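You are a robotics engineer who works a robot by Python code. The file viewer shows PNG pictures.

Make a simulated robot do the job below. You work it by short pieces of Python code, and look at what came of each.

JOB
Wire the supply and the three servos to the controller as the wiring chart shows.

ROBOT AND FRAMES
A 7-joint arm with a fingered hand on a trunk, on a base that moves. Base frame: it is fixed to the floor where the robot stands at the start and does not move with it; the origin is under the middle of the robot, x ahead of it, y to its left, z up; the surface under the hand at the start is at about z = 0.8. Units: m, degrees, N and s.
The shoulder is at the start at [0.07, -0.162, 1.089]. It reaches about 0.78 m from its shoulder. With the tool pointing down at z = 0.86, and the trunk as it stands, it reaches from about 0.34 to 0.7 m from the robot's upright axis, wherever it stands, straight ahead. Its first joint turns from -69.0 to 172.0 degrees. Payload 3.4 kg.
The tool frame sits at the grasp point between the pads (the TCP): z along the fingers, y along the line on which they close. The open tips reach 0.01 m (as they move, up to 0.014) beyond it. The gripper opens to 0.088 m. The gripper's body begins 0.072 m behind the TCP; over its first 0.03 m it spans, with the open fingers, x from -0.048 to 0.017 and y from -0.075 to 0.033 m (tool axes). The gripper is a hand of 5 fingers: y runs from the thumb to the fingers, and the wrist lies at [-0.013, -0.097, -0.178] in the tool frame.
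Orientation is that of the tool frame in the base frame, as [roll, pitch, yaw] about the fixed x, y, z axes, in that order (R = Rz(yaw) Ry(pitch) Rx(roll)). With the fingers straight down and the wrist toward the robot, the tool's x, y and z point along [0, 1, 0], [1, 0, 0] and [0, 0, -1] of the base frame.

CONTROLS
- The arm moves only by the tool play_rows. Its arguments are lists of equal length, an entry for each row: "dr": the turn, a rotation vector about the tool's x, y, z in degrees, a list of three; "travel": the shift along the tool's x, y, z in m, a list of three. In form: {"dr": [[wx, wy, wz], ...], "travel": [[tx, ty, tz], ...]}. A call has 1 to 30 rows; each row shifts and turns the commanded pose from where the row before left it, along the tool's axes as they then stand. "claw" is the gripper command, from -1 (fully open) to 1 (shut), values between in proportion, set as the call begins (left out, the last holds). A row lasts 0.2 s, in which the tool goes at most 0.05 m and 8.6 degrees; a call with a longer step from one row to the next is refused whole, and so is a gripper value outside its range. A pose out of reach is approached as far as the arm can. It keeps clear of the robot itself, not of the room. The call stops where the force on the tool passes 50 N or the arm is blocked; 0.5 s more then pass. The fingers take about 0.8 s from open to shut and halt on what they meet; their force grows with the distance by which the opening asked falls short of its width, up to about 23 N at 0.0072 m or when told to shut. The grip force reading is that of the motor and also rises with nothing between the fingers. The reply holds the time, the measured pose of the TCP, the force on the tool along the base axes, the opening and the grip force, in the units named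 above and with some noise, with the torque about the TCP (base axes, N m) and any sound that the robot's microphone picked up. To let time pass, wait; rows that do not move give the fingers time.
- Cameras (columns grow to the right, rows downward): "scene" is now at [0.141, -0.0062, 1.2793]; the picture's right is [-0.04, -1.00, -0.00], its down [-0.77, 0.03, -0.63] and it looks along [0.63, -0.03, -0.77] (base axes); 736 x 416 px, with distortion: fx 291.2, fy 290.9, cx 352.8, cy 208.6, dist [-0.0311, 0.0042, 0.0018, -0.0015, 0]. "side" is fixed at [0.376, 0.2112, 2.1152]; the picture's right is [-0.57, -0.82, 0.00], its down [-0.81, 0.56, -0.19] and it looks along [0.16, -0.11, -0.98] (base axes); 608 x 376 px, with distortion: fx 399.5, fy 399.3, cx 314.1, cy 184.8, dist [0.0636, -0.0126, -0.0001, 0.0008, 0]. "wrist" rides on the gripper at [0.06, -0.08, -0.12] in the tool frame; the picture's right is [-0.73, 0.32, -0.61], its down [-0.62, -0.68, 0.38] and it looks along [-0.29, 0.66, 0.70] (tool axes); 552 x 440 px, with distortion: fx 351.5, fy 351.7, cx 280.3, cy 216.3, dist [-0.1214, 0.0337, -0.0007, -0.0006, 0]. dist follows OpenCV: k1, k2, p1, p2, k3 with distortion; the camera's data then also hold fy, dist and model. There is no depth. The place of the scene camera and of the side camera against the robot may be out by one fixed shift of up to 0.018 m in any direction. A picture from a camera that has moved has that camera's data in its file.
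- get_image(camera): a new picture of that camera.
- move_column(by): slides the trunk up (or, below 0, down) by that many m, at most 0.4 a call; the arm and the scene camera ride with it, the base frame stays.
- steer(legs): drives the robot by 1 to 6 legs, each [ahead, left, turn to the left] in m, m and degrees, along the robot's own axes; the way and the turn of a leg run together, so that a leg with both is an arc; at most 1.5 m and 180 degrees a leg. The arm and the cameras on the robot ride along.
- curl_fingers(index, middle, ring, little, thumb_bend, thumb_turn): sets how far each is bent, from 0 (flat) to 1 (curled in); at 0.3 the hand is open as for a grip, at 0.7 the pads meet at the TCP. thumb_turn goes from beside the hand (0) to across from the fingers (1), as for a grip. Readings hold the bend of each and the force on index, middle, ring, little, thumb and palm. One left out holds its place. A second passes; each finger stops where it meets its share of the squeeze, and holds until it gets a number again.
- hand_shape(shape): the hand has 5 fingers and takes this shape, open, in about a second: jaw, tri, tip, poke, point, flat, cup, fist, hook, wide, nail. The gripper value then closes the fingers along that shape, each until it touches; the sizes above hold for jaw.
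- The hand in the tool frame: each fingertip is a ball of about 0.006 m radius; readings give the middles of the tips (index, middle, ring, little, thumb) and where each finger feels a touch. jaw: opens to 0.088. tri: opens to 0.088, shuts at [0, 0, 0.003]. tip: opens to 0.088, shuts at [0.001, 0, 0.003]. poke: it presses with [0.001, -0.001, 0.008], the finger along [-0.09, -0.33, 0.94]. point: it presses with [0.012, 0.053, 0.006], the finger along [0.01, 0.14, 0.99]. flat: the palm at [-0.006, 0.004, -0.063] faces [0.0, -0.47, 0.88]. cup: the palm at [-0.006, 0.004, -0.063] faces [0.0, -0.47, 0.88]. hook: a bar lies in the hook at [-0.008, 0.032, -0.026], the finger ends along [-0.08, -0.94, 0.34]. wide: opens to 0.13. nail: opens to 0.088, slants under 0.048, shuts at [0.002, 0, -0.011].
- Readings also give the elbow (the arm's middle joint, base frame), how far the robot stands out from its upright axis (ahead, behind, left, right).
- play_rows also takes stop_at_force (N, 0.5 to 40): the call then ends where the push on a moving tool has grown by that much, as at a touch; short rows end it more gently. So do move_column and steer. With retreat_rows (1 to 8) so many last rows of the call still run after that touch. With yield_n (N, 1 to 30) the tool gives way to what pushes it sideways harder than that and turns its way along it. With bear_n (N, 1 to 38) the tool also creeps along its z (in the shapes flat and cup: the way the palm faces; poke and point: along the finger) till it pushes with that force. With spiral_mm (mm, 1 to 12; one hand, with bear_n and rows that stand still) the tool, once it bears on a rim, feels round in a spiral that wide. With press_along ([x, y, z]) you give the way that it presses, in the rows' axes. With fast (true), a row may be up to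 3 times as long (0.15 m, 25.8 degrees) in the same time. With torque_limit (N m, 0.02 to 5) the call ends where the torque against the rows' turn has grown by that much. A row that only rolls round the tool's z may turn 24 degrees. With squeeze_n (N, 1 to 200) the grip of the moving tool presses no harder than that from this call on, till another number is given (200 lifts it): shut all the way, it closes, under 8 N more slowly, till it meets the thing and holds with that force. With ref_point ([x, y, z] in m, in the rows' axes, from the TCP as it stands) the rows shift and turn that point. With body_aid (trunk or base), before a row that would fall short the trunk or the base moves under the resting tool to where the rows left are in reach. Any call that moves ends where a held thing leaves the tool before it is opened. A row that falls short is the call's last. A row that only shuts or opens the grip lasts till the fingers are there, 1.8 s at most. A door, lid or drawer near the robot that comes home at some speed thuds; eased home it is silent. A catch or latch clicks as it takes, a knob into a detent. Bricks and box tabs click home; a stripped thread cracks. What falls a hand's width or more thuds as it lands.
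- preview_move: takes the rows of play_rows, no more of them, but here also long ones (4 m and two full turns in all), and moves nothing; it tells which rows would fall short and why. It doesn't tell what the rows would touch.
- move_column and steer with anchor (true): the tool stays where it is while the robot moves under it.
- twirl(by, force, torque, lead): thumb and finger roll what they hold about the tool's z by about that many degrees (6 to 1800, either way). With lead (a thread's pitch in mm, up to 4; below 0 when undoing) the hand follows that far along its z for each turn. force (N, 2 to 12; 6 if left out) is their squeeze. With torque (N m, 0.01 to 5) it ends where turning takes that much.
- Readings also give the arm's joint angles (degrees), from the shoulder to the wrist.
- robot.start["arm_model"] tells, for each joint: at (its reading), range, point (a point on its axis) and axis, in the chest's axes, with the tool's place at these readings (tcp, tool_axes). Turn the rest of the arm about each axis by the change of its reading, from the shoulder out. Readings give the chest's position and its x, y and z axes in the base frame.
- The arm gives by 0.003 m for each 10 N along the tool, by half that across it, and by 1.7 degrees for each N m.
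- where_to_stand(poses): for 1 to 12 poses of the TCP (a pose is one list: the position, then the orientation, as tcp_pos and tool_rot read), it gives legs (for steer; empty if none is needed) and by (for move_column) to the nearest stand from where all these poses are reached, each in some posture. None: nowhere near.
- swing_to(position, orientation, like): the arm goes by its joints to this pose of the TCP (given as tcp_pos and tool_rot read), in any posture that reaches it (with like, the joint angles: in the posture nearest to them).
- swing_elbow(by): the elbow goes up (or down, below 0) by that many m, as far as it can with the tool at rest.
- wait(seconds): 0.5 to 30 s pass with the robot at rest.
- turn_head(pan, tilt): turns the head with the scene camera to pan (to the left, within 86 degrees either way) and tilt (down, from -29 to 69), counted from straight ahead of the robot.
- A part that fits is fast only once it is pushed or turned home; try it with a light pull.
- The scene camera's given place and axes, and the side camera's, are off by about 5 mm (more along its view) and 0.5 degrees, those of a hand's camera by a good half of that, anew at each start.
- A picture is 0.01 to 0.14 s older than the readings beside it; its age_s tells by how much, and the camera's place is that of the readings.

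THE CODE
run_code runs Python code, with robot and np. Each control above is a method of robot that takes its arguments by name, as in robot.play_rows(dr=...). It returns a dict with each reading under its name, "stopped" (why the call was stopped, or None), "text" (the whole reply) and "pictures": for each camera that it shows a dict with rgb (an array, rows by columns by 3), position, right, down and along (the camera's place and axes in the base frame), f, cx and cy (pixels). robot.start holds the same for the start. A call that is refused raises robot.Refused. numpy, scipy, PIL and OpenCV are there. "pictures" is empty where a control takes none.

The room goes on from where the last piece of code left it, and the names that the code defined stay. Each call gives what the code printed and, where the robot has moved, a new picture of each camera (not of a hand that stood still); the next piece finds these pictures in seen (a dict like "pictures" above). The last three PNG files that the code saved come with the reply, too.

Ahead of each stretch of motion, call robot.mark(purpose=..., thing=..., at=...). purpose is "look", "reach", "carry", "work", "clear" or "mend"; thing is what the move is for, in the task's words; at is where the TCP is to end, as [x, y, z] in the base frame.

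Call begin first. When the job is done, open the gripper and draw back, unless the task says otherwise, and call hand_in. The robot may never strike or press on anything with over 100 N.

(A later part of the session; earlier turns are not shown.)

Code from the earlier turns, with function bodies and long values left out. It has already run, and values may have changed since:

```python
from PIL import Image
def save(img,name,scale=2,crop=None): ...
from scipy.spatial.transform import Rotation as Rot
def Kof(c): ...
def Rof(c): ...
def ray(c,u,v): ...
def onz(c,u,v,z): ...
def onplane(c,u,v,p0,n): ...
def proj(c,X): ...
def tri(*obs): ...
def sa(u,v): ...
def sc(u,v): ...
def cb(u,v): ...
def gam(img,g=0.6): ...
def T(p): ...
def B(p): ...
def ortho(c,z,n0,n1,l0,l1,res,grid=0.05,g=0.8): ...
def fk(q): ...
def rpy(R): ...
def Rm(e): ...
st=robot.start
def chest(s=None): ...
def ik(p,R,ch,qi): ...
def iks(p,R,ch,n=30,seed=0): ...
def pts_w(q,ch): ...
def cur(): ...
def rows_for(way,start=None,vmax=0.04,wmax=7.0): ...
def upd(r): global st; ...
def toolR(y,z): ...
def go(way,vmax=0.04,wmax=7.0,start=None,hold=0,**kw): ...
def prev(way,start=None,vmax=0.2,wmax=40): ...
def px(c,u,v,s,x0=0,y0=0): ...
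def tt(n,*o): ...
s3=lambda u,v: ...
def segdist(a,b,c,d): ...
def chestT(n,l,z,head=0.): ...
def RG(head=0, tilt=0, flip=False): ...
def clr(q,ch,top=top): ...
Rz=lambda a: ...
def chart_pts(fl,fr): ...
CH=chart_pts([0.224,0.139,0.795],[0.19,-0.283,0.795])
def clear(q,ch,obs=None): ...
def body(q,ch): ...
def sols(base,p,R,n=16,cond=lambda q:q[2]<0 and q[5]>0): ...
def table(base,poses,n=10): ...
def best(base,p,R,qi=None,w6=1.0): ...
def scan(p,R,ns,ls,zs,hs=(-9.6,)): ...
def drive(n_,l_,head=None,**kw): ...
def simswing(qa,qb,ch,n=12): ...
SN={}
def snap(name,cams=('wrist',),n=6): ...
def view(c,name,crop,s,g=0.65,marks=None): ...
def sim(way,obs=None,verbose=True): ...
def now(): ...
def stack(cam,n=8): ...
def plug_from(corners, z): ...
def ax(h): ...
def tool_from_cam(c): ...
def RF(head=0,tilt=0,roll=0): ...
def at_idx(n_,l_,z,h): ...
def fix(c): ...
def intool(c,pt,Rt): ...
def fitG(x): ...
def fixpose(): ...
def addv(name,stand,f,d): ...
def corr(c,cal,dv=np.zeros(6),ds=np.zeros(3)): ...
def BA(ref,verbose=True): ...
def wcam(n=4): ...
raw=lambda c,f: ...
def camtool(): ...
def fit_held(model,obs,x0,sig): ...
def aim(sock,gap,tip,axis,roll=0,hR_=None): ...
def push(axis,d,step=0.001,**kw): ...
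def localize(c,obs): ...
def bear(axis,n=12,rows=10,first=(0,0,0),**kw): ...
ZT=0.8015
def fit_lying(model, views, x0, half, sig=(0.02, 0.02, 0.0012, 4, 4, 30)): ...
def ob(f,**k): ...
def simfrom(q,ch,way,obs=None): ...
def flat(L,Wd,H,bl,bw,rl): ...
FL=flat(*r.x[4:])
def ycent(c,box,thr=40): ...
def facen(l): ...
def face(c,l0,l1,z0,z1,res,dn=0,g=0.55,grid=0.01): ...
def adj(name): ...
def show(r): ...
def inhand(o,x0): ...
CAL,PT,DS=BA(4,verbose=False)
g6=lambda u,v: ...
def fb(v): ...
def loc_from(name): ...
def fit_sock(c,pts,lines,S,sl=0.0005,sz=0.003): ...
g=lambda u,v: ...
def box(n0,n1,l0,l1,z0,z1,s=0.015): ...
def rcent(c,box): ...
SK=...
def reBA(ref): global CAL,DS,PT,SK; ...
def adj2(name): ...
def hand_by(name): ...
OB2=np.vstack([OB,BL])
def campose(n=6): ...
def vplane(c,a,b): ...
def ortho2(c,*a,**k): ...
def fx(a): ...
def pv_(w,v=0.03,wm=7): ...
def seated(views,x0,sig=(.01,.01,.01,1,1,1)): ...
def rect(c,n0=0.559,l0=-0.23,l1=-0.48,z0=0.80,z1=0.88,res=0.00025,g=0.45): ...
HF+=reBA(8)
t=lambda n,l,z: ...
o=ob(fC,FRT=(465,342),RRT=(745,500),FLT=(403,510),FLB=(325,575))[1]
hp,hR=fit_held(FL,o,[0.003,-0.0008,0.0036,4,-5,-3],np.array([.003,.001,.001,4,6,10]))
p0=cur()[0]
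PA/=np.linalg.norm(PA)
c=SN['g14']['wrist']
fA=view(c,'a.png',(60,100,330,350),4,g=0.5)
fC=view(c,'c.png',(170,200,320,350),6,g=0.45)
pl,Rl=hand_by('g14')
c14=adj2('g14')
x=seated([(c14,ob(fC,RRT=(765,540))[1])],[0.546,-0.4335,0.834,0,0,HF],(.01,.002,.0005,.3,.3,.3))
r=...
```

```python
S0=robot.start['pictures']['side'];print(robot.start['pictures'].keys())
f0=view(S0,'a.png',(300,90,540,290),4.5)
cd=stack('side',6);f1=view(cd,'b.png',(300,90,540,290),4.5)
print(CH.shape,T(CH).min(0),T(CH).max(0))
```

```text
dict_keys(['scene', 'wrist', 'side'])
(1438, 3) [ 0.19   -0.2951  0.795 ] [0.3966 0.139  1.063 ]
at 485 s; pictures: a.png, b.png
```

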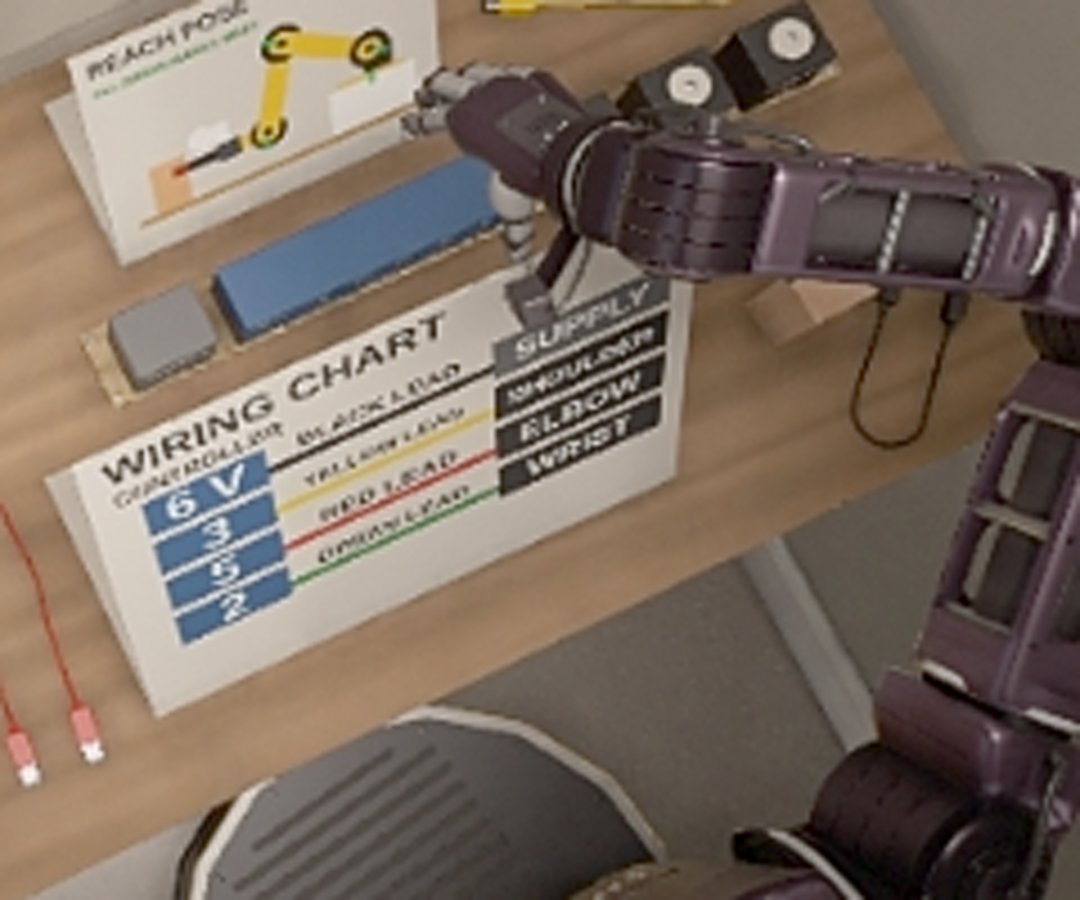

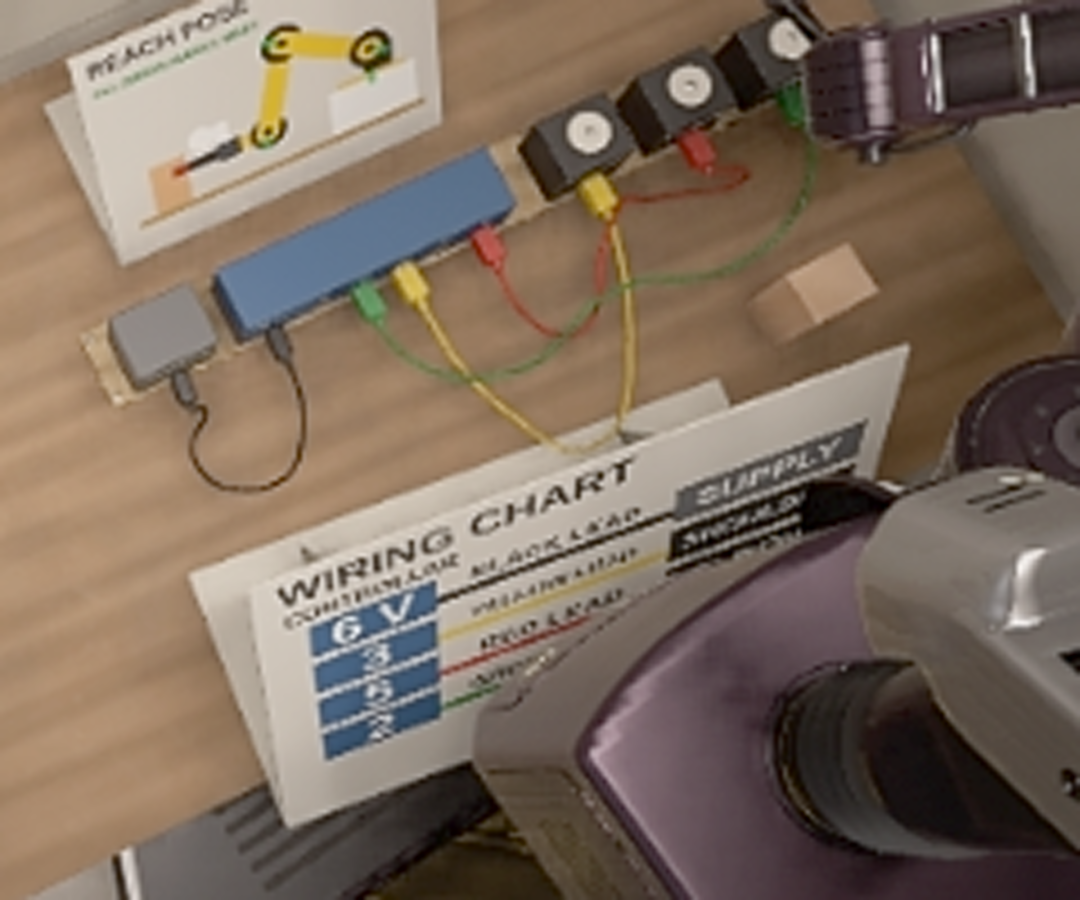

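```python
def oz(a,z): return T(onz(fix(a[0]),a[1],a[2],z)).round(4)
ST=dict(FL=oz(f0(158,716),ZT+0.002),FR=oz(f0(676,478),ZT+0.002),TL=oz(f0(72,460),1.063),BL=oz(f0(45,480),ZT+0.003))
NW=dict(FL=oz(f1(287,828),ZT+0.002),TL=oz(f1(247,592),1.063),TR=oz(f1(908,344),1.063),BL=oz(f1(188,576),ZT+0.003),BR=oz(f1(717,380),ZT+0.003),sL=oz(f1(305,545),ZT+0.003),sR=oz(f1(620,432),ZT+0.003))
print(ST);print(NW)
print('horn check',oz(f1(590,132),0.8742),T(PT['h1']),oz(f1(690,86),0.8742),T(PT['h2']))
for k in ('FL','TL','BL'): print(k,NW[k]-ST[k])
for a,b in (('TL','TR'),('BL','BR')): d=NW[b]-NW[a];print(np.degrees(np.arctan2(d[0],-d[1])),np.linalg.norm(d))
d=ST['FR']-ST['FL'];print(np.degrees(np.arctan2(d[0],-d[1])),np.linalg.norm(d))
print('cables',[oz(f1(*p),0.805) for p in [(245,490),(490,380),(580,455),(565,335)]])
cs=stack('scene',3);print(T(onz(fix(cs),267.5,275,1.063)),T(onz(fix(cs),526,264.5,1.063)))
```

```text
{'FL': array([0.3331, 0.1912, 0.8035]), 'FR': array([ 0.3295, -0.228 ,  0.8035]), 'TL': array([0.4873, 0.1885, 1.063 ]), 'BL': array([0.5234, 0.1926, 0.8045])}
{'FL': array([0.224 , 0.1421, 0.8035]), 'TL': array([0.3729, 0.1288, 1.063 ]), 'TR': array([ 0.3413, -0.2909,  1.063 ]), 'BL': array([0.4148, 0.1277, 0.8045]), 'BR': array([ 0.3815, -0.2902,  0.8045]), 'sL': array([0.3992, 0.0402, 0.8045]), 'sR': array([ 0.3769, -0.2073,  0.8045])}
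horn check [ 0.5776 -0.2668  0.8742] [ 0.5821 -0.2696  0.8741] [ 0.5779 -0.3477  0.8742] [ 0.5831 -0.3513  0.8743]
FL [-0.1091 -0.0491  0.    ]
TL [-0.1144 -0.0597  0.    ]
BL [-0.1086 -0.0649  0.    ]
-4.305782638633207 0.42088793045180084
-4.555938164230808 0.4192246414513346
-0.49203181247606625 0.4192154577302703
cables [array([0.4543, 0.0621, 0.805 ]), array([ 0.452 , -0.1392,  0.805 ]), array([ 0.3739, -0.1725,  0.805 ]), array([ 0.4591, -0.2054,  0.805 ])]
[0.3709 0.1249 1.063 ] [ 0.3424 -0.3016  1.063 ]
at 485 s; pictures: none, as the robot has not moved
```

```python
hc=-4.2
nz=B(np.array([-0.465*np.cos(np.radians(hc)),-0.465*np.sin(np.radians(hc)),-0.885]))
top=B([0.3575,-0.085,1.063]);pgc=top+0.03*nz
Rc=RF(90+hc,0,27.7);print(T(pgc),T(Rc[:,2]),T(Rc[:,1]))
wa=[(B([0.52,-0.40,1.04]),RF(12,3,10),0.03),(B([0.525,-0.33,1.145]),RF(42,0,20),0.03)]
q=sim(wa,OB2);pv_(wa)
for bn,bl in ((0,0),(-0.03,0.0),(0.0,0.06)):
    print(bn,bl);ch=chestT(bn,bl,1.37,-1)
    wb=[(pgc-0.10*nz+B([0,-0.08,0.01]),RF(75,0,27)),(pgc-0.08*nz,Rc),(pgc,Rc),(pgc+B([0.1,0.06,0.002]),RF(90,0,27.7)),(pgc+B([0.1,0.06,0.002])-0.1*nz,RF(90,0,27.7))]
    simfrom(q,ch,wb,OB2)
```

```text
[ 0.3436 -0.084   1.0364] [-0.4636  0.034  -0.8854] [ 0.883  -0.0648 -0.4648]
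  sim [ 0.52 -0.4   1.04] [  79.   97. -112.  122. -134.   74.  -53.] [ 0.29 -0.46  1.36] ('hand', 0.16, 'wall', 0.04)
  sim [ 0.525 -0.33   1.145] [  67.  101.  -76.  131. -110.   81.  -89.] [ 0.28 -0.46  1.39] ('thumb', 0.181, 'wall', 0.04)
  worst ('fing', 0.12) wall 0.039
9 every row is in reach
0 0
   [ 0.39  -0.167  1.135] [-45. 125.  24. 131. -99.  55. -89.] [ 0.28 -0.37  1.49] ('fing', 0.069) wall 0.047 
   [ 0.381 -0.087  1.107] [ -58.  141.   34.  130. -104.   50.  -80.] [ 0.34 -0.29  1.48] ('fing', 0.042) wall 0.167 
   [ 0.344 -0.084  1.036] [ -66.  147.   25.  133. -127.   42.  -57.] [ 0.37 -0.27  1.46] ('fing', -0.005) wall 0.21 ERR 1.17
   [ 0.444 -0.024  1.038] [ -66.  147.   34.  116. -106.   36.  -85.] [ 0.37 -0.26  1.46] ('thumb', -0.009) wall 0.236 ERR 5.00
   [ 0.49  -0.027  1.127] [ -66.  147.   48.  104.  -86.   53. -105.] [ 0.37 -0.26  1.46] ('thumb', 0.065) wall 0.239 ERR 3.52
-0.03 0.0
   [ 0.39  -0.167  1.135] [-46. 130.  23. 124. -94.  50. -94.] [ 0.26 -0.35  1.5 ] ('fing', 0.061) wall 0.047 
   [ 0.381 -0.087  1.107] [-57. 144.  32. 123. -98.  46. -87.] [ 0.32 -0.28  1.49] ('fing', 0.042) wall 0.183 
   [ 0.344 -0.084  1.036] [ -66.  147.   26.  127. -120.   40.  -66.] [ 0.34 -0.27  1.46] ('fing', -0.005) wall 0.222 ERR 1.06
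   [ 0.444 -0.024  1.038] [ -66.  147.   34.  112. -101.   35.  -91.] [ 0.34 -0.26  1.46] ('thumb', -0.008) wall 0.236 ERR 5.67
   [ 0.49  -0.027  1.127] [ -66.  147.   47.   99.  -84.   51. -111.] [ 0.34 -0.26  1.46] ('thumb', 0.063) wall 0.239 ERR 4.33
0.0 0.06
   [ 0.39  -0.167  1.135] [ 103.   81. -112.  128. -103.   78. -108.] [ 0.21 -0.37  1.38] ('fing', 0.067) wall 0.106 
   [ 0.381 -0.087  1.107] [  97.   66. -113.  131. -108.   74.  -99.] [ 0.28 -0.33  1.38] ('fing', 0.042) wall 0.143 
   [ 0.344 -0.084  1.036] [  86.   65. -119.  134. -125.   68.  -89.] [ 0.28 -0.33  1.35] ('fing', -0.002) wall 0.167 
   [ 0.444 -0.024  1.038] [  87.   47. -113.  110. -111.   65. -101.] [ 0.35 -0.26  1.35] ('thumb', -0.011) wall 0.193 
   [ 0.49  -0.027  1.127] [  97.   47. -108.  104.  -97.   73. -113.] [ 0.35 -0.26  1.39] ('thumb', 0.065) wall 0.24
at 485 s; pictures: scene, wrist, side
```

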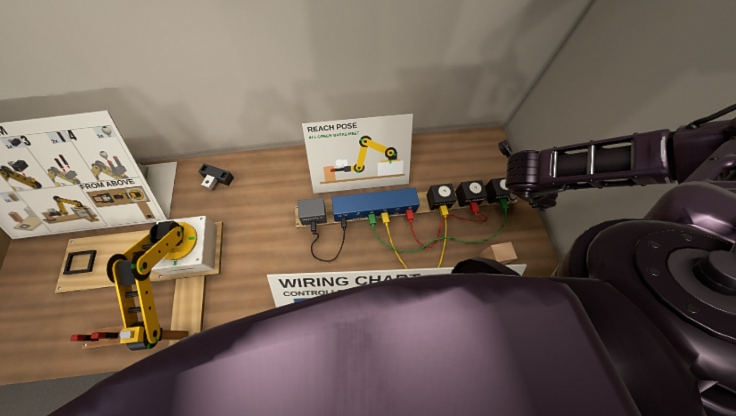

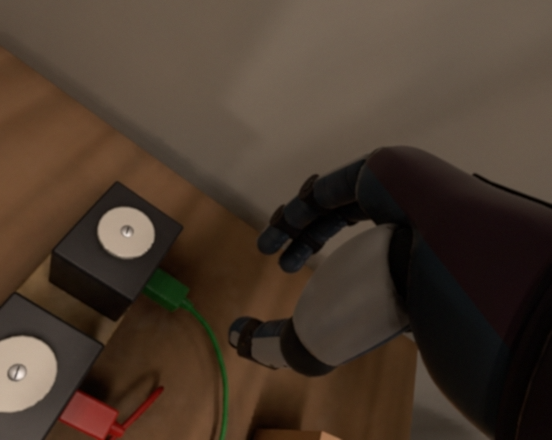

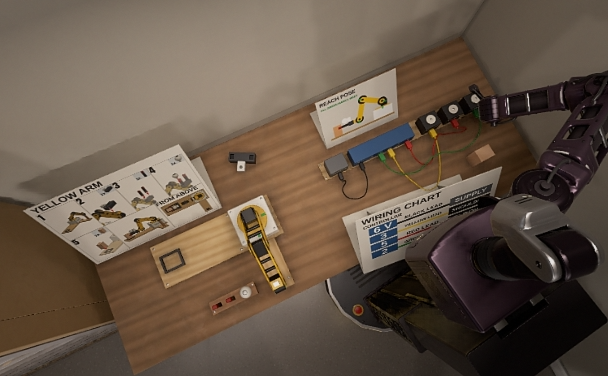

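```python
for wa in ([(B([0.56,-0.36,1.02]),RF(12,3,8),0.03),(B([0.60,-0.28,1.135]),RF(42,0,20),0.03)],[(B([0.56,-0.33,1.0]),RF(15,3,8),0.03),(B([0.60,-0.22,1.135]),RF(55,0,22),0.03)],[(B([0.56,-0.31,1.0]),RF(20,3,8),0.03),(B([0.585,-0.17,1.135]),RF(75,0,26),0.03)]):
    q=sim(wa,OB2);pv_(wa)
    ch=chestT(0,0.06,1.37,-1);a,b,_=fk(q);print('after drive',T(ch[1]@a+ch[0]))
    wb=[(pgc-0.08*nz,Rc),(pgc,Rc),(pgc+B([0.1,0.06,0.002]),RF(90,0,27.7))]
    simfrom(q,ch,wb,OB2)
```

```text
sim [ 0.56 -0.36  1.02] [  81.   84. -116.  119. -135.   78.  -43.] [ 0.36 -0.44  1.35] ('hand', 0.171, 'wall', 0.056)
  sim [ 0.6   -0.28   1.135] [ 116.   80. -126.  120. -109.   81.  -81.] [ 0.38 -0.44  1.39] ('thumb', 0.241, 'wall', 0.063)
  worst ('fing', 0.118) wall 0.054
9 every row is in reach
after drive [ 0.4353 -0.2184  1.137 ]
   [ 0.381 -0.087  1.107] [ 108.   63. -126.  131. -107.   68.  -97.] [ 0.29 -0.33  1.4 ] ('fing', 0.042) wall 0.131 
   [ 0.344 -0.084  1.036] [  95.   62. -130.  134. -125.   63.  -85.] [ 0.3  -0.32  1.37] ('fing', -0.002) wall 0.175 
   [ 0.444 -0.024  1.038] [  95.   44. -124.  110. -109.   58.  -99.] [ 0.36 -0.25  1.37] ('thumb', -0.011) wall 0.203 
  sim [ 0.56 -0.33  1.  ] [  79.   79. -118.  119. -138.   77.  -38.] [ 0.38 -0.43  1.34] ('hand', 0.16, 'wall', 0.067)
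  sim [ 0.6   -0.22   1.135] [ 103.   74. -112.  123. -107.   81.  -85.] [ 0.41 -0.42  1.38] ('thumb', 0.235, 'wall', 0.081)
  worst ('fing', 0.112) wall 0.065
11 every row is in reach
after drive [ 0.4357 -0.1584  1.1369]
   [ 0.381 -0.087  1.107] [  98.   66. -114.  131. -108.   74.  -99.] [ 0.28 -0.33  1.38] ('fing', 0.042) wall 0.149 
   [ 0.344 -0.084  1.036] [  86.   65. -119.  134. -125.   68.  -89.] [ 0.29 -0.33  1.35] ('fing', -0.002) wall 0.167 
   [ 0.444 -0.024  1.038] [  87.   47. -114.  110. -111.   65. -101.] [ 0.35 -0.26  1.35] ('thumb', -0.011) wall 0.193 
  sim [ 0.56 -0.31  1.  ] [  79.   77. -119.  122. -140.   78.  -38.] [ 0.39 -0.43  1.34] ('hand', 0.157, 'wall', 0.071)
  sim [ 0.585 -0.17   1.135] [  98.   68. -107.  124. -104.   79.  -98.] [ 0.44 -0.4   1.38] ('thumb', 0.216, 'wall', 0.098)
  worst ('fing', 0.106) wall 0.067
14 every row is in reach
after drive [ 0.421  -0.1084  1.1368]
   [ 0.381 -0.087  1.107] [  94.   67. -110.  131. -108.   75. -100.] [ 0.28 -0.33  1.37] ('fing', 0.042) wall 0.165 
   [ 0.344 -0.084  1.036] [  83.   65. -115.  134. -125.   70.  -90.] [ 0.28 -0.33  1.34] ('fing', -0.002) wall 0.166 
   [ 0.444 -0.024  1.038] [  85.   48. -110.  110. -112.   67. -102.] [ 0.35 -0.26  1.34] ('thumb', -0.011) wall 0.19
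at 485 s; pictures: scene, wrist, side
```

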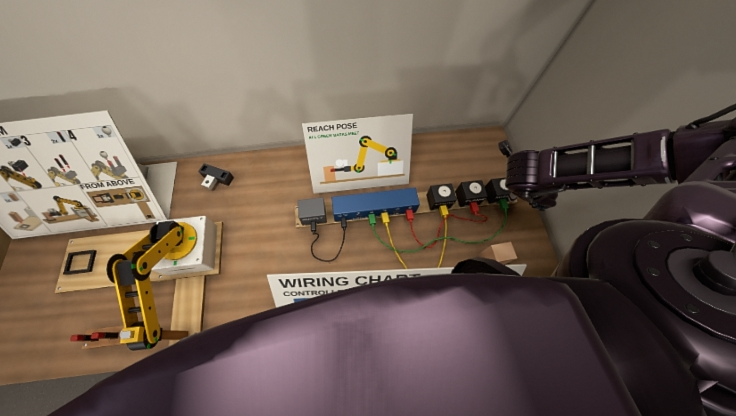

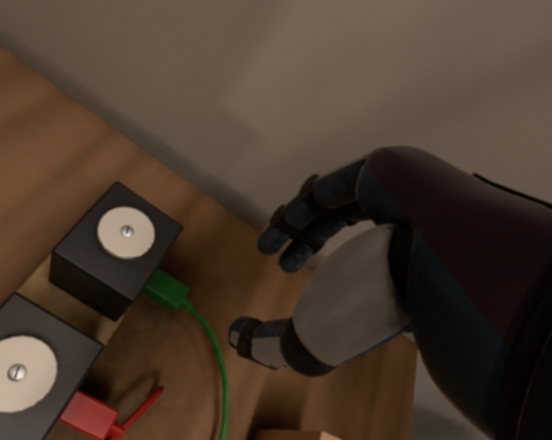

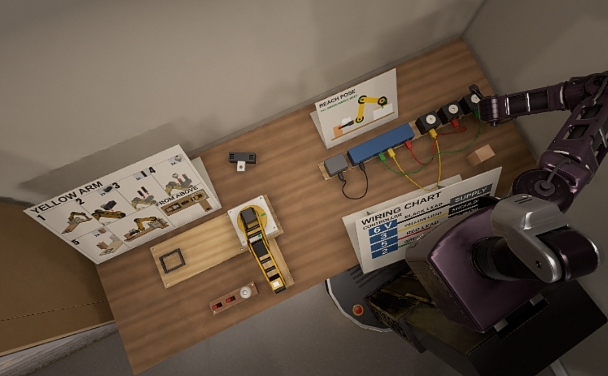

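```python
wa=[(B([0.56,-0.31,1.0]),RF(20,3,8),0.03),(B([0.57,-0.16,1.14]),RF(80,0,27),0.03)]
sim(wa,OB2);pv=pv_(wa)
if pv['text'].startswith('every row'):
    robot.mark(purpose='reach',thing='wiring chart',at=pgc.tolist())
    r=go(wa);now()
    r=drive(0.0,0.06);now()
    r=robot.hand_shape(shape='jaw');upd(r)
    snap('c1');c=SN['c1']['wrist']
    Image.fromarray(gam(c['rgb'],0.7)).resize((1104,880),Image.BICUBIC).save('w.png')
    cs=stack('scene',3);fs=view(cs,'b.png',(280,120,580,300),3.6)
```

```text
sim [ 0.56 -0.31  1.  ] [  79.   77. -119.  122. -140.   78.  -38.] [ 0.39 -0.43  1.34] ('hand', 0.157, 'wall', 0.071)
  sim [ 0.57 -0.16  1.14] [  99.   67. -107.  127. -102.   79. -100.] [ 0.44 -0.4   1.38] ('thumb', 0.204, 'wall', 0.099)
  worst ('fing', 0.106) wall 0.067
15 every row is in reach
t 489.2 stop None | tcpT [ 0.5734 -0.1594  1.1388] rot [-153.0, 0.1, 70.5] F [ 0.3  0.1 -0.7] w 0.0324 ff [0.1, 0.0, 0.1, 0.1, 0.0, 0.0] q [93.8, 66.5, -105.3, 125.8, -105.8, 77.9, -99.4] elbT [ 0.446 -0.397  1.391]
  now ('thumb', 0.206, 'wall', 0.103)
t 491.1 stop None | tcpT [ 0.4093 -0.0987  1.139 ] rot [-153.1, 0.1, 70.3] F [-0.  -0.5  1.1] w 0.0324 ff [0.0, 0.1, 0.1, 0.0, 0.0, 0.0] q [93.8, 66.4, -105.3, 125.9, -105.9, 77.9, -99.4] elbT [ 0.282 -0.334  1.393]
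base [-0.0002  0.0581  0.    ] -0.7
  now ('thumb', 0.082, 'wall', 0.164)
t 492.0 stop None | tcpT [ 0.4109 -0.0997  1.1378] rot [-153.0, 0.1, 70.3] F [-0.3  0.1 -0.7] w 0.0796 ff [0.0, 0.0, 0.0, 0.0, 0.1, 0.0] q [93.8, 66.5, -105.3, 125.8, -105.8, 77.9, -99.4] elbT [ 0.282 -0.334  1.393]
at 498 s; pictures: scene, wrist, side, w.png, b.png
```

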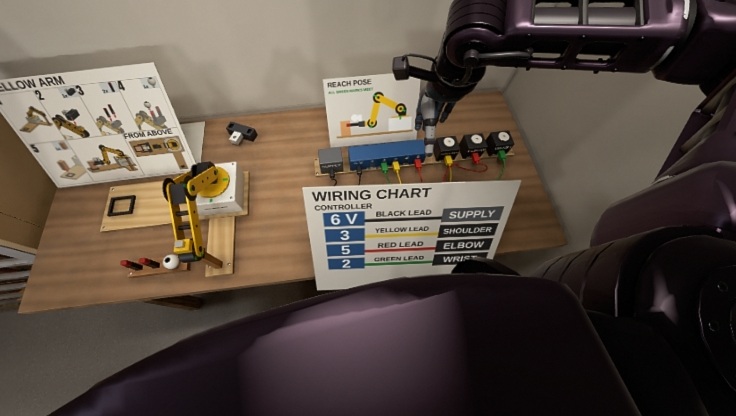

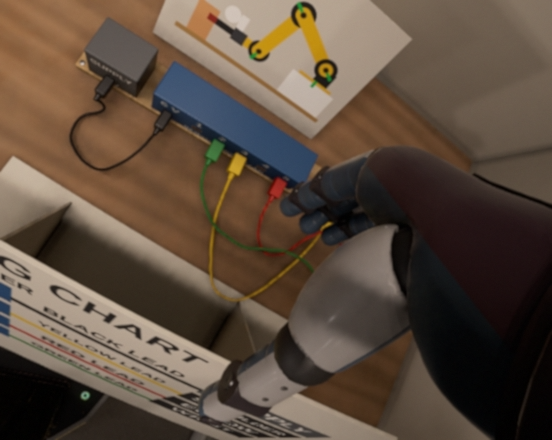

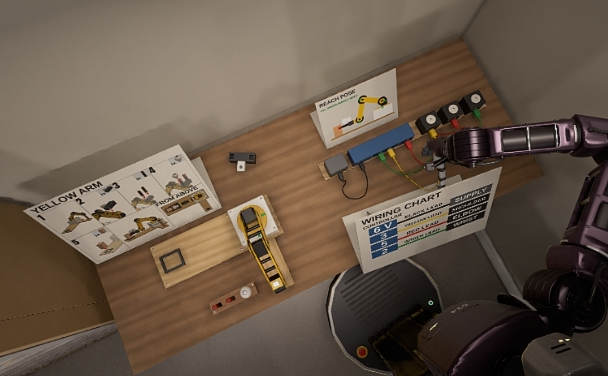

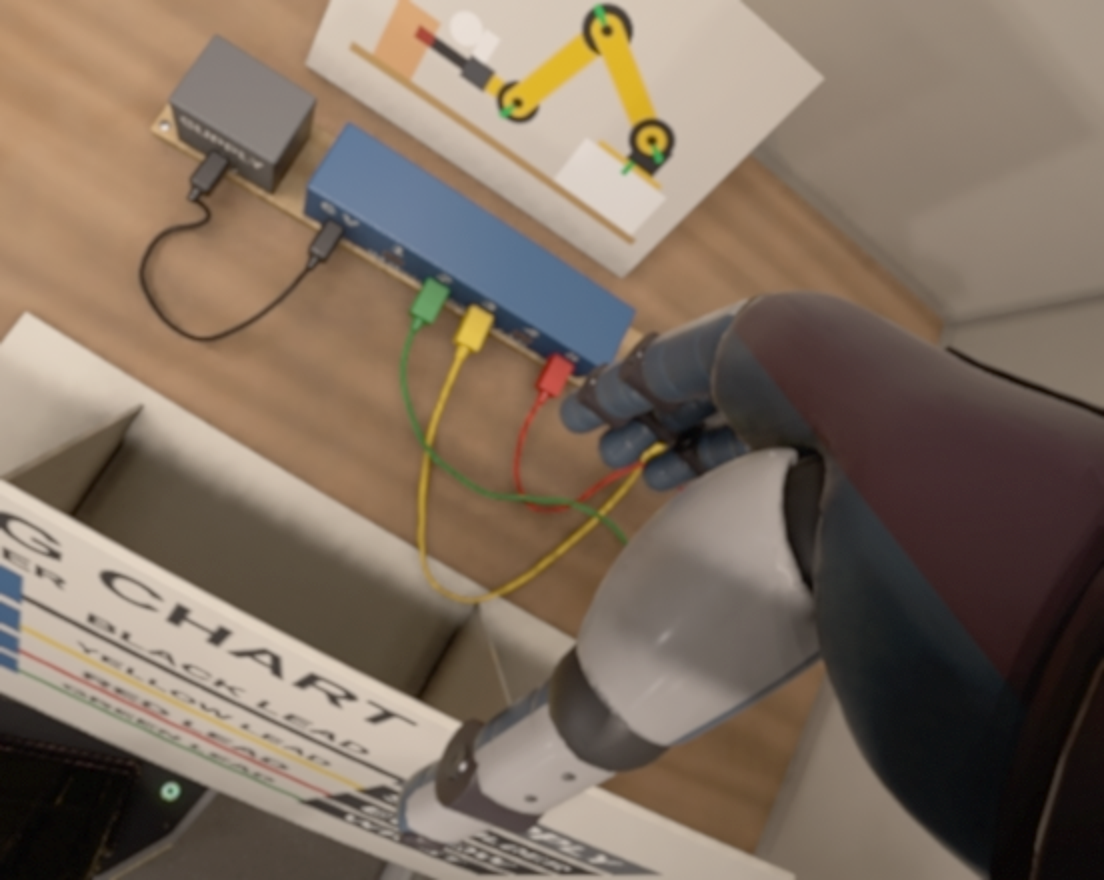

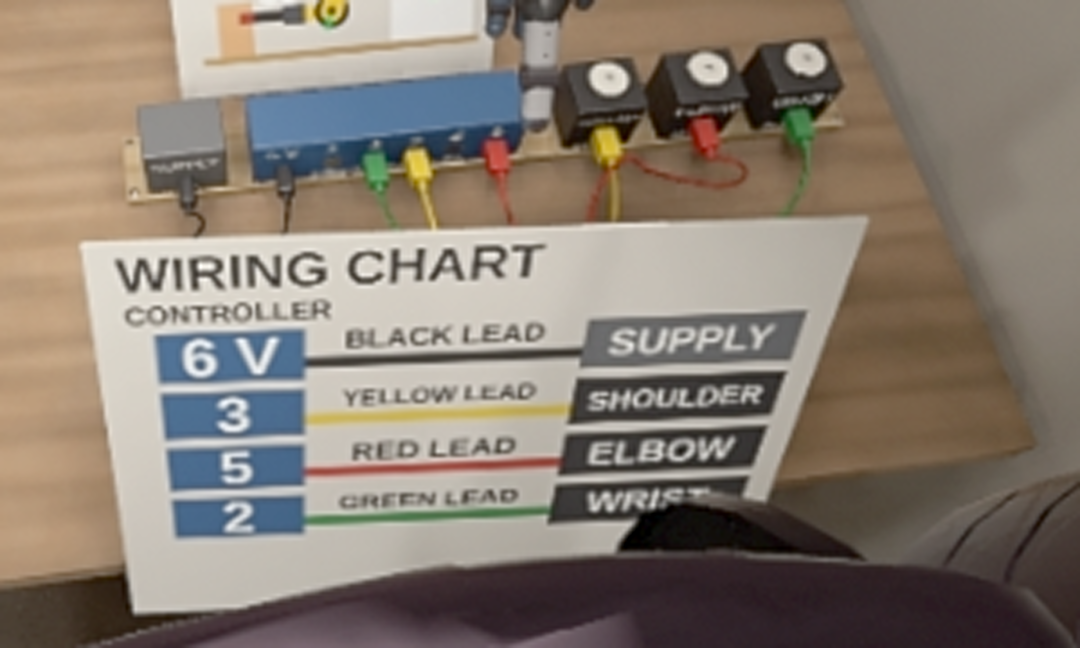

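```python
cc=corr(SN['c1']['wrist'],CAL)
f=view(cc,'a.png',(0,220,420,440),2.6,g=0.9)
E=np.array([T(onz(cc,u/2-.25,v/2-.25,1.063)) for u,v in [(5,481),(220,596),(440,712),(600,788),(790,874)]]);print(E.round(4))
k=np.polyfit(E[:,1],E[:,0],1);print(np.degrees(np.arctan(k[0])),np.polyval(k,-0.085))
print('foot',T(onz(cc,25/2,312/2,ZT+.003)),T(onz(cc,570/2,638/2,ZT+.003)),'struts',T(onz(cc,143/2,406/2,ZT+.003)),T(onz(cc,477/2,605/2,ZT+.003)))
print('check cFL',proj(cc,PT['cFL'])*2,proj(cc,PT['cBR'])*2,proj(cc,PT['cBL'])*2)
print(T(onz(fix(cs),*fs(81,243)[1:],1.063)),T(onz(fix(cs),*fs(869,216)[1:],1.063)))
```

```text
[[ 0.3706  0.0171  1.063 ]
 [ 0.3667 -0.0461  1.063 ]
 [ 0.3602 -0.1215  1.063 ]
 [ 0.3551 -0.1878  1.063 ]
 [ 0.3467 -0.2907  1.063 ]]
4.490462111462995 0.36308488752819373
foot [0.4184 0.1216 0.8045] [ 0.3876 -0.2893  0.8045] struts [0.4017 0.0381 0.8045] [ 0.3814 -0.2118  0.8045]
check cFL [[305.6489 187.3497]] [[635.5478 311.277 ]] [[346.2005 123.5854]]
[0.3755 0.1258 1.063 ] [ 0.3468 -0.3027  1.063 ]
at 498 s; pictures: a.png
```

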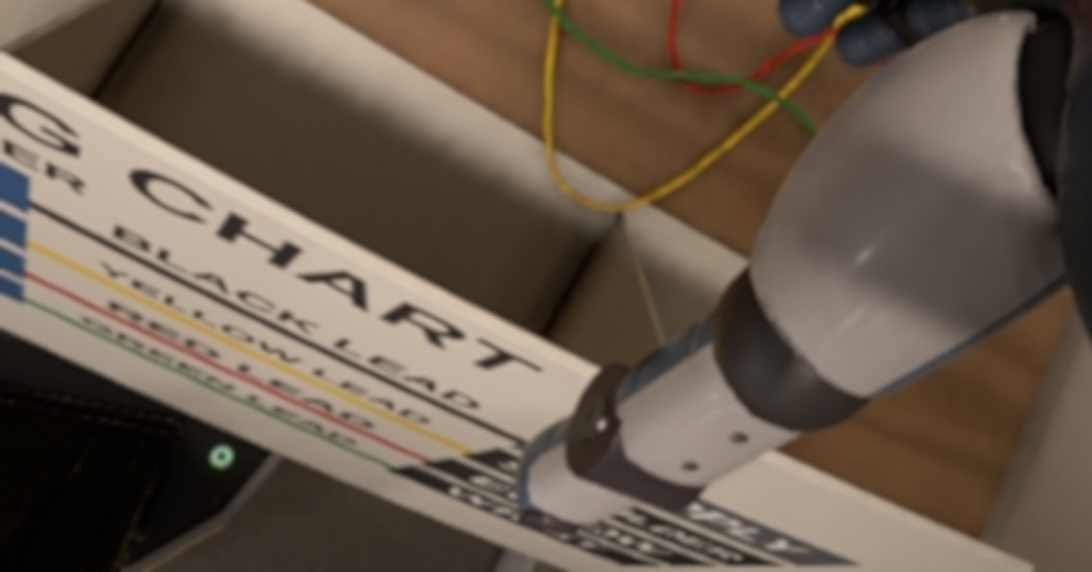

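```python
hc=-4.4
nz=B(np.array([-0.465*np.cos(np.radians(hc)),-0.465*np.sin(np.radians(hc)),-0.885]))
top=B([0.3612,-0.080,1.063]);pgc=top+0.032*nz;Rc=RF(90+hc,0,27.7)
w=[(pgc-0.075*nz,Rc,0.02),(pgc,Rc,0.014)]
sim(w,OB2);pv=pv_(w)
if pv['text'].startswith('every row'):
    robot.mark(purpose='reach',thing='wiring chart',at=pgc.tolist())
    r=go(w,claw=-0.1)
    if max(r['finger forces'])<1:
        r=robot.play_rows(dr=[[0,0,0]]*5,travel=[[0,0,0]]*5,claw=1,squeeze_n=17);upd(r);print(r.get('mean force'),r['fingertips'],r.get('touch'),r['wrist_torque'])
    f1=view(stack('side',3),'b.png',(300,90,540,290),4.5)
```

```text
sim [ 0.381 -0.082  1.101] [  88.   64. -108.  130. -113.   74.  -97.] [ 0.29 -0.33  1.38] ('fing', 0.038, 'wall', 0.169)
  sim [ 0.346 -0.079  1.035] [  78.   63. -113.  131. -128.   69.  -88.] [ 0.29 -0.33  1.34] ('fing', 0.001, 'wall', 0.174)
  worst ('fing', 0.001) wall 0.169
5 every row is in reach
t 502.1 stop None | tcpT [ 0.3472 -0.0773  1.034 ] rot [-152.2, 0.1, 76.1] F [ 0.2 -0.6  0.7] w 0.0483 ff [0.0, 0.1, 0.1, 0.0, 0.0, 0.0] q [79.9, 61.3, -116.8, 130.3, -128.5, 67.4, -86.9] elbT [ 0.298 -0.32   1.352]
t 504.8 stop None | tcpT [ 0.3472 -0.0771  1.0337] rot [-152.2, 0.0, 76.3] F [-0.1 -0.3 -0.1] w 0.0 ff [9.2, 3.4, 4.0, 1.3, 17.6, 0.0] q [79.9, 61.3, -116.8, 130.2, -128.6, 67.2, -87.1] elbT [ 0.299 -0.321  1.353]
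[0.08, -0.08, 0.06] [[0.0058, 0.0008, 0.0026], [-0.0085, 0.0016, 0.0032], [-0.024, 0.001, 0.0016], [-0.0363, 0.0026, -0.0101], [-0.0002, -0.0087, 0.003]] [[0.006, -0.002, 0.0031], [-0.0095, -0.0023, 0.0033], [-0.0246, -0.0023, 0.0003], [-0.0354, -0.002, -0.0097], [-0.0001, -0.0051, 0.0029]] [0.06, 0.03, 0.14]
at 505 s; pictures: scene, wrist, side, b.png
```

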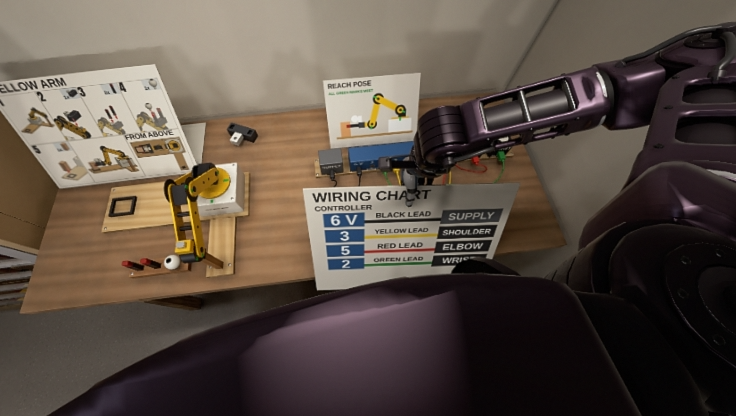

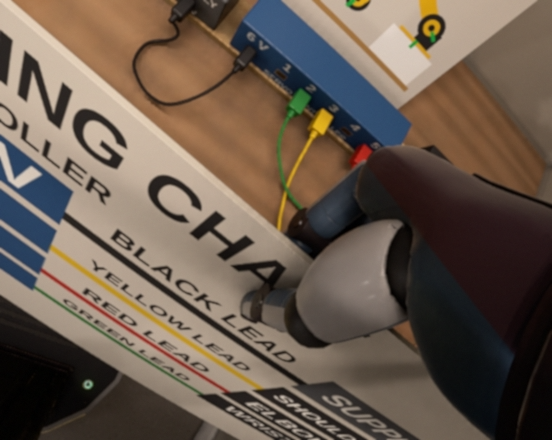

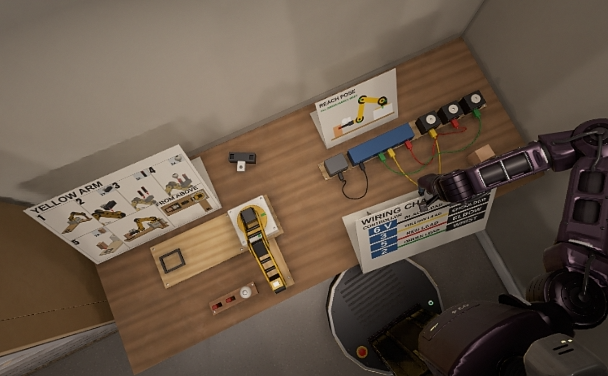

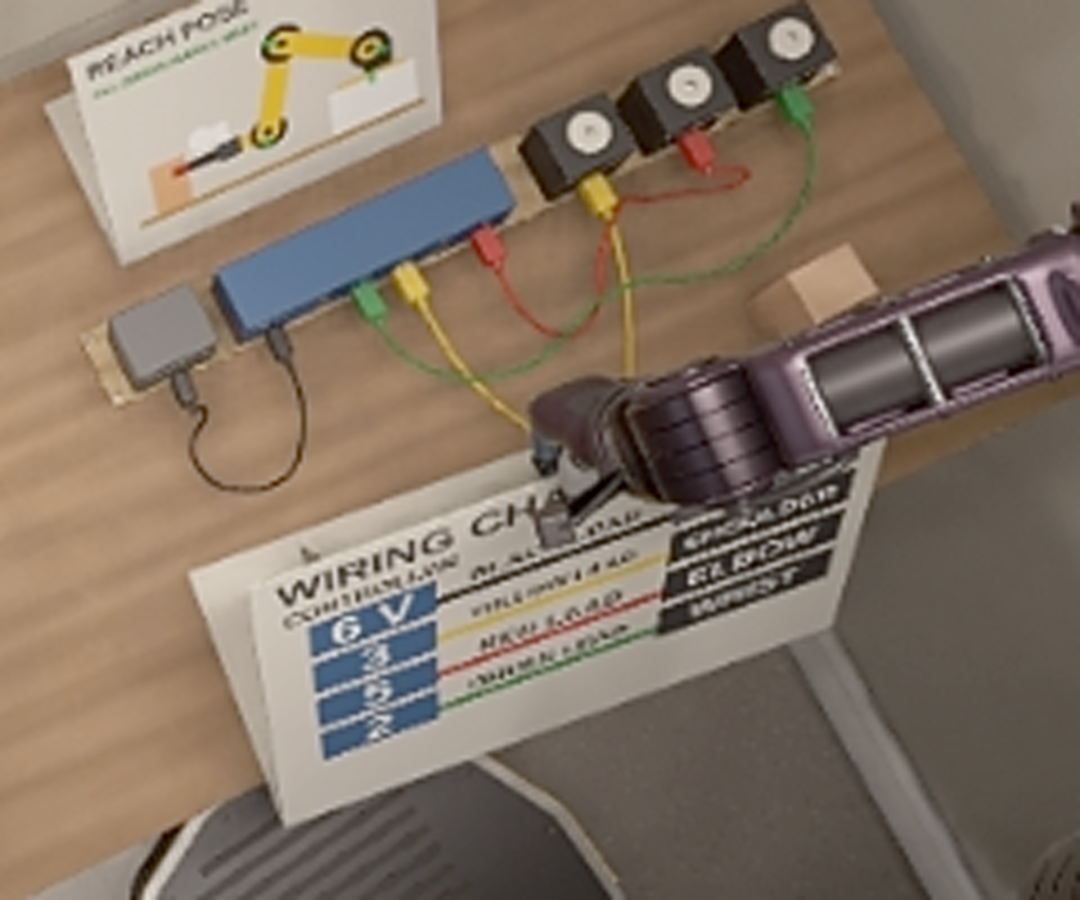

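```python
p0,R0=cur();pend=p0+B([0.103,0.058,0.002])
robot.mark(purpose='carry',thing='wiring chart',at=pend.tolist())
Rz_=lambda a:Rot.from_euler('z',a,degrees=True).as_matrix()
w=[(p0+B([0.002,0.002,0.002]),R0,0.004),(p0+B([0.045,0.038,0.002]),Rz_(2.5)@R0,0.006)]
r=go(w,stop_at_force=8,hold=2);print(r.get('mean force'),r['wrist_torque'],r['fingertips'])
f1=view(stack('side',3),'b.png',(300,90,540,290),4.5)
```

```text
t 508.0 stop None | tcpT [ 0.3908 -0.0413  1.0364] rot [-152.3, 0.1, 78.5] F [-0.4  0.1 -1.5] w 0.0 ff [10.8, 2.4, 3.9, 0.7, 16.7, 0.0] q [81.0, 52.0, -113.5, 120.9, -121.9, 67.0, -90.9] elbT [ 0.33  -0.282  1.351]
[-0.1, 0.13, -2.52] [0.07, -0.04, 0.05] [[0.006, 0.0024, 0.0037], [-0.0085, 0.0016, 0.0032], [-0.024, 0.0002, 0.0004], [-0.0366, 0.0007, -0.0107], [0.0015, -0.0081, 0.0036]]
at 508 s; pictures: scene, wrist, side, b.png
```

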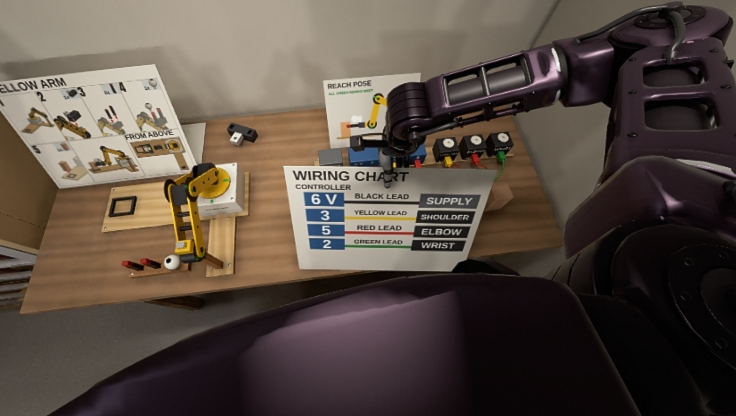

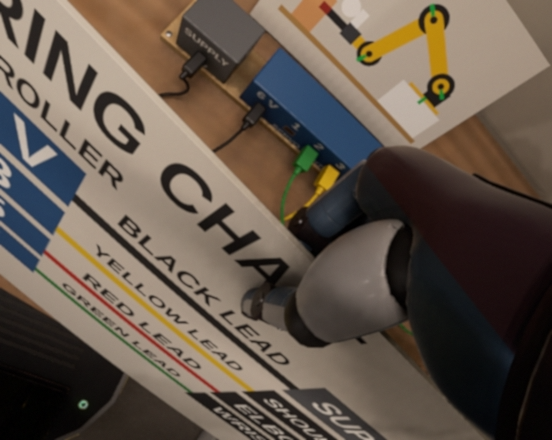

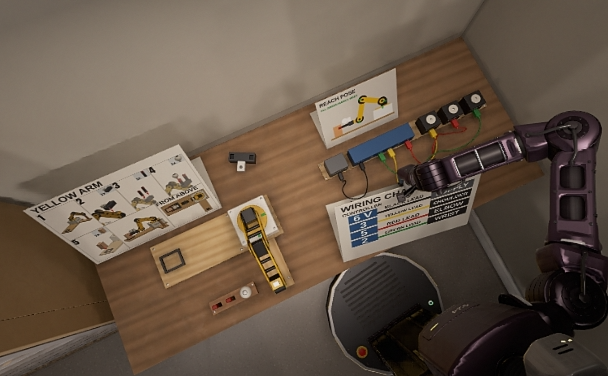

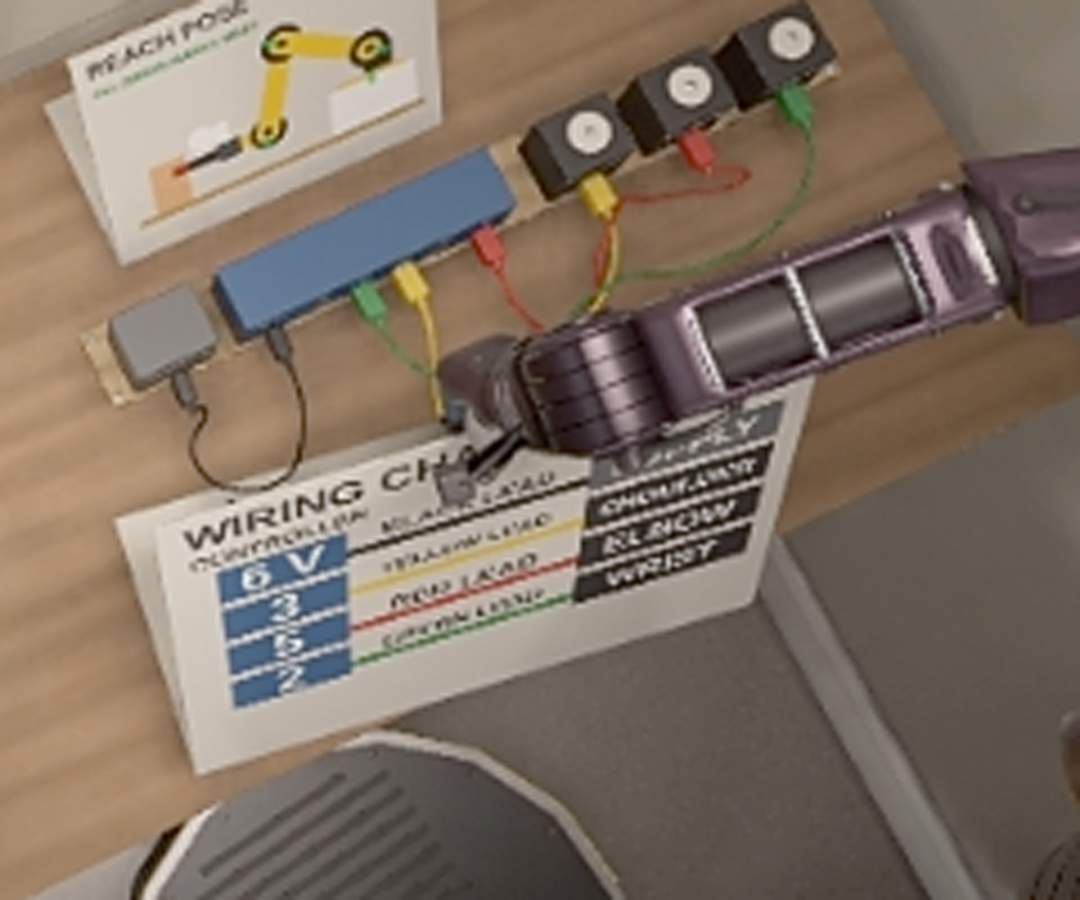

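```python
N2=dict(FL=oz(f1(199,775),ZT+0.002),FR=oz(f1(753,603),ZT+0.002),TL=oz(f1(156,531),1.063),BL=oz(f1(115,520),ZT+0.003));print(N2)
d=N2['FR']-N2['FL'];print(np.degrees(np.arctan2(d[0],-d[1])),np.linalg.norm(d))
for k in N2: print(k,N2[k]-ST[k])
print('front mid',(N2['FL']+N2['FR'])/2-(ST['FL']+ST['FR'])/2)
cs=stack('scene',2);print(T(onz(fix(cs),284,167,1.063)),T(onz(fix(cs),497,169,1.063)))
```

```text
{'FL': array([0.2833, 0.1826, 0.8035]), 'FR': array([ 0.226 , -0.2334,  0.8035]), 'TL': array([0.4278, 0.1616, 1.063 ]), 'BL': array([0.4746, 0.1584, 0.8045])}
-7.842593530776053 0.41992771997094935
FL [-0.0498 -0.0086  0.    ]
FR [-0.1035 -0.0054  0.    ]
TL [-0.0595 -0.0269  0.    ]
BL [-0.0488 -0.0342  0.    ]
front mid [-0.0767 -0.007   0.    ]
[0.4283 0.1613 1.063 ] [ 0.3783 -0.2653  1.063 ]
at 508 s; pictures: none, as the robot has not moved
```

```python
p1,R1=cur()
w=[(p1+B([0.03,0.014,0.0]),Rz_(9)@R1,0.005)]
sim(w,None)
r=go(w,wmax=1.5,stop_at_force=8,hold=2);print(r.get('mean force'),r['wrist_torque'],r['fingertips'])
f1=view(stack('side',3),'b.png',(300,90,540,290),4.5)
```

```text
sim [ 0.421 -0.027  1.036] [  82.   48. -113.  113. -117.   63. -104.] [ 0.35 -0.27  1.35] ('thumb', 0.026, 'wall', 0.235)
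  worst ('thumb', 0.026) wall 0.235
t 510.2 stop None | tcpT [ 0.4207 -0.0265  1.0378] rot [-152.5, 0.0, 87.6] F [-0.1  0.4 -2.6] w 0.0 ff [13.2, 1.8, 2.2, 0.1, 16.8, 0.1] q [82.3, 47.7, -112.8, 113.4, -117.4, 63.8, -103.8] elbT [ 0.348 -0.263  1.351]
[-0.14, 0.03, -2.37] [0.02, -0.05, -0.03] [[0.005, 0.0038, 0.0045], [-0.0085, 0.0016, 0.0032], [-0.0232, -0.0006, -0.0006], [-0.0346, -0.0006, -0.0111], [0.0015, -0.0081, 0.0036]]
at 510 s; pictures: scene, wrist, side, b.png
```

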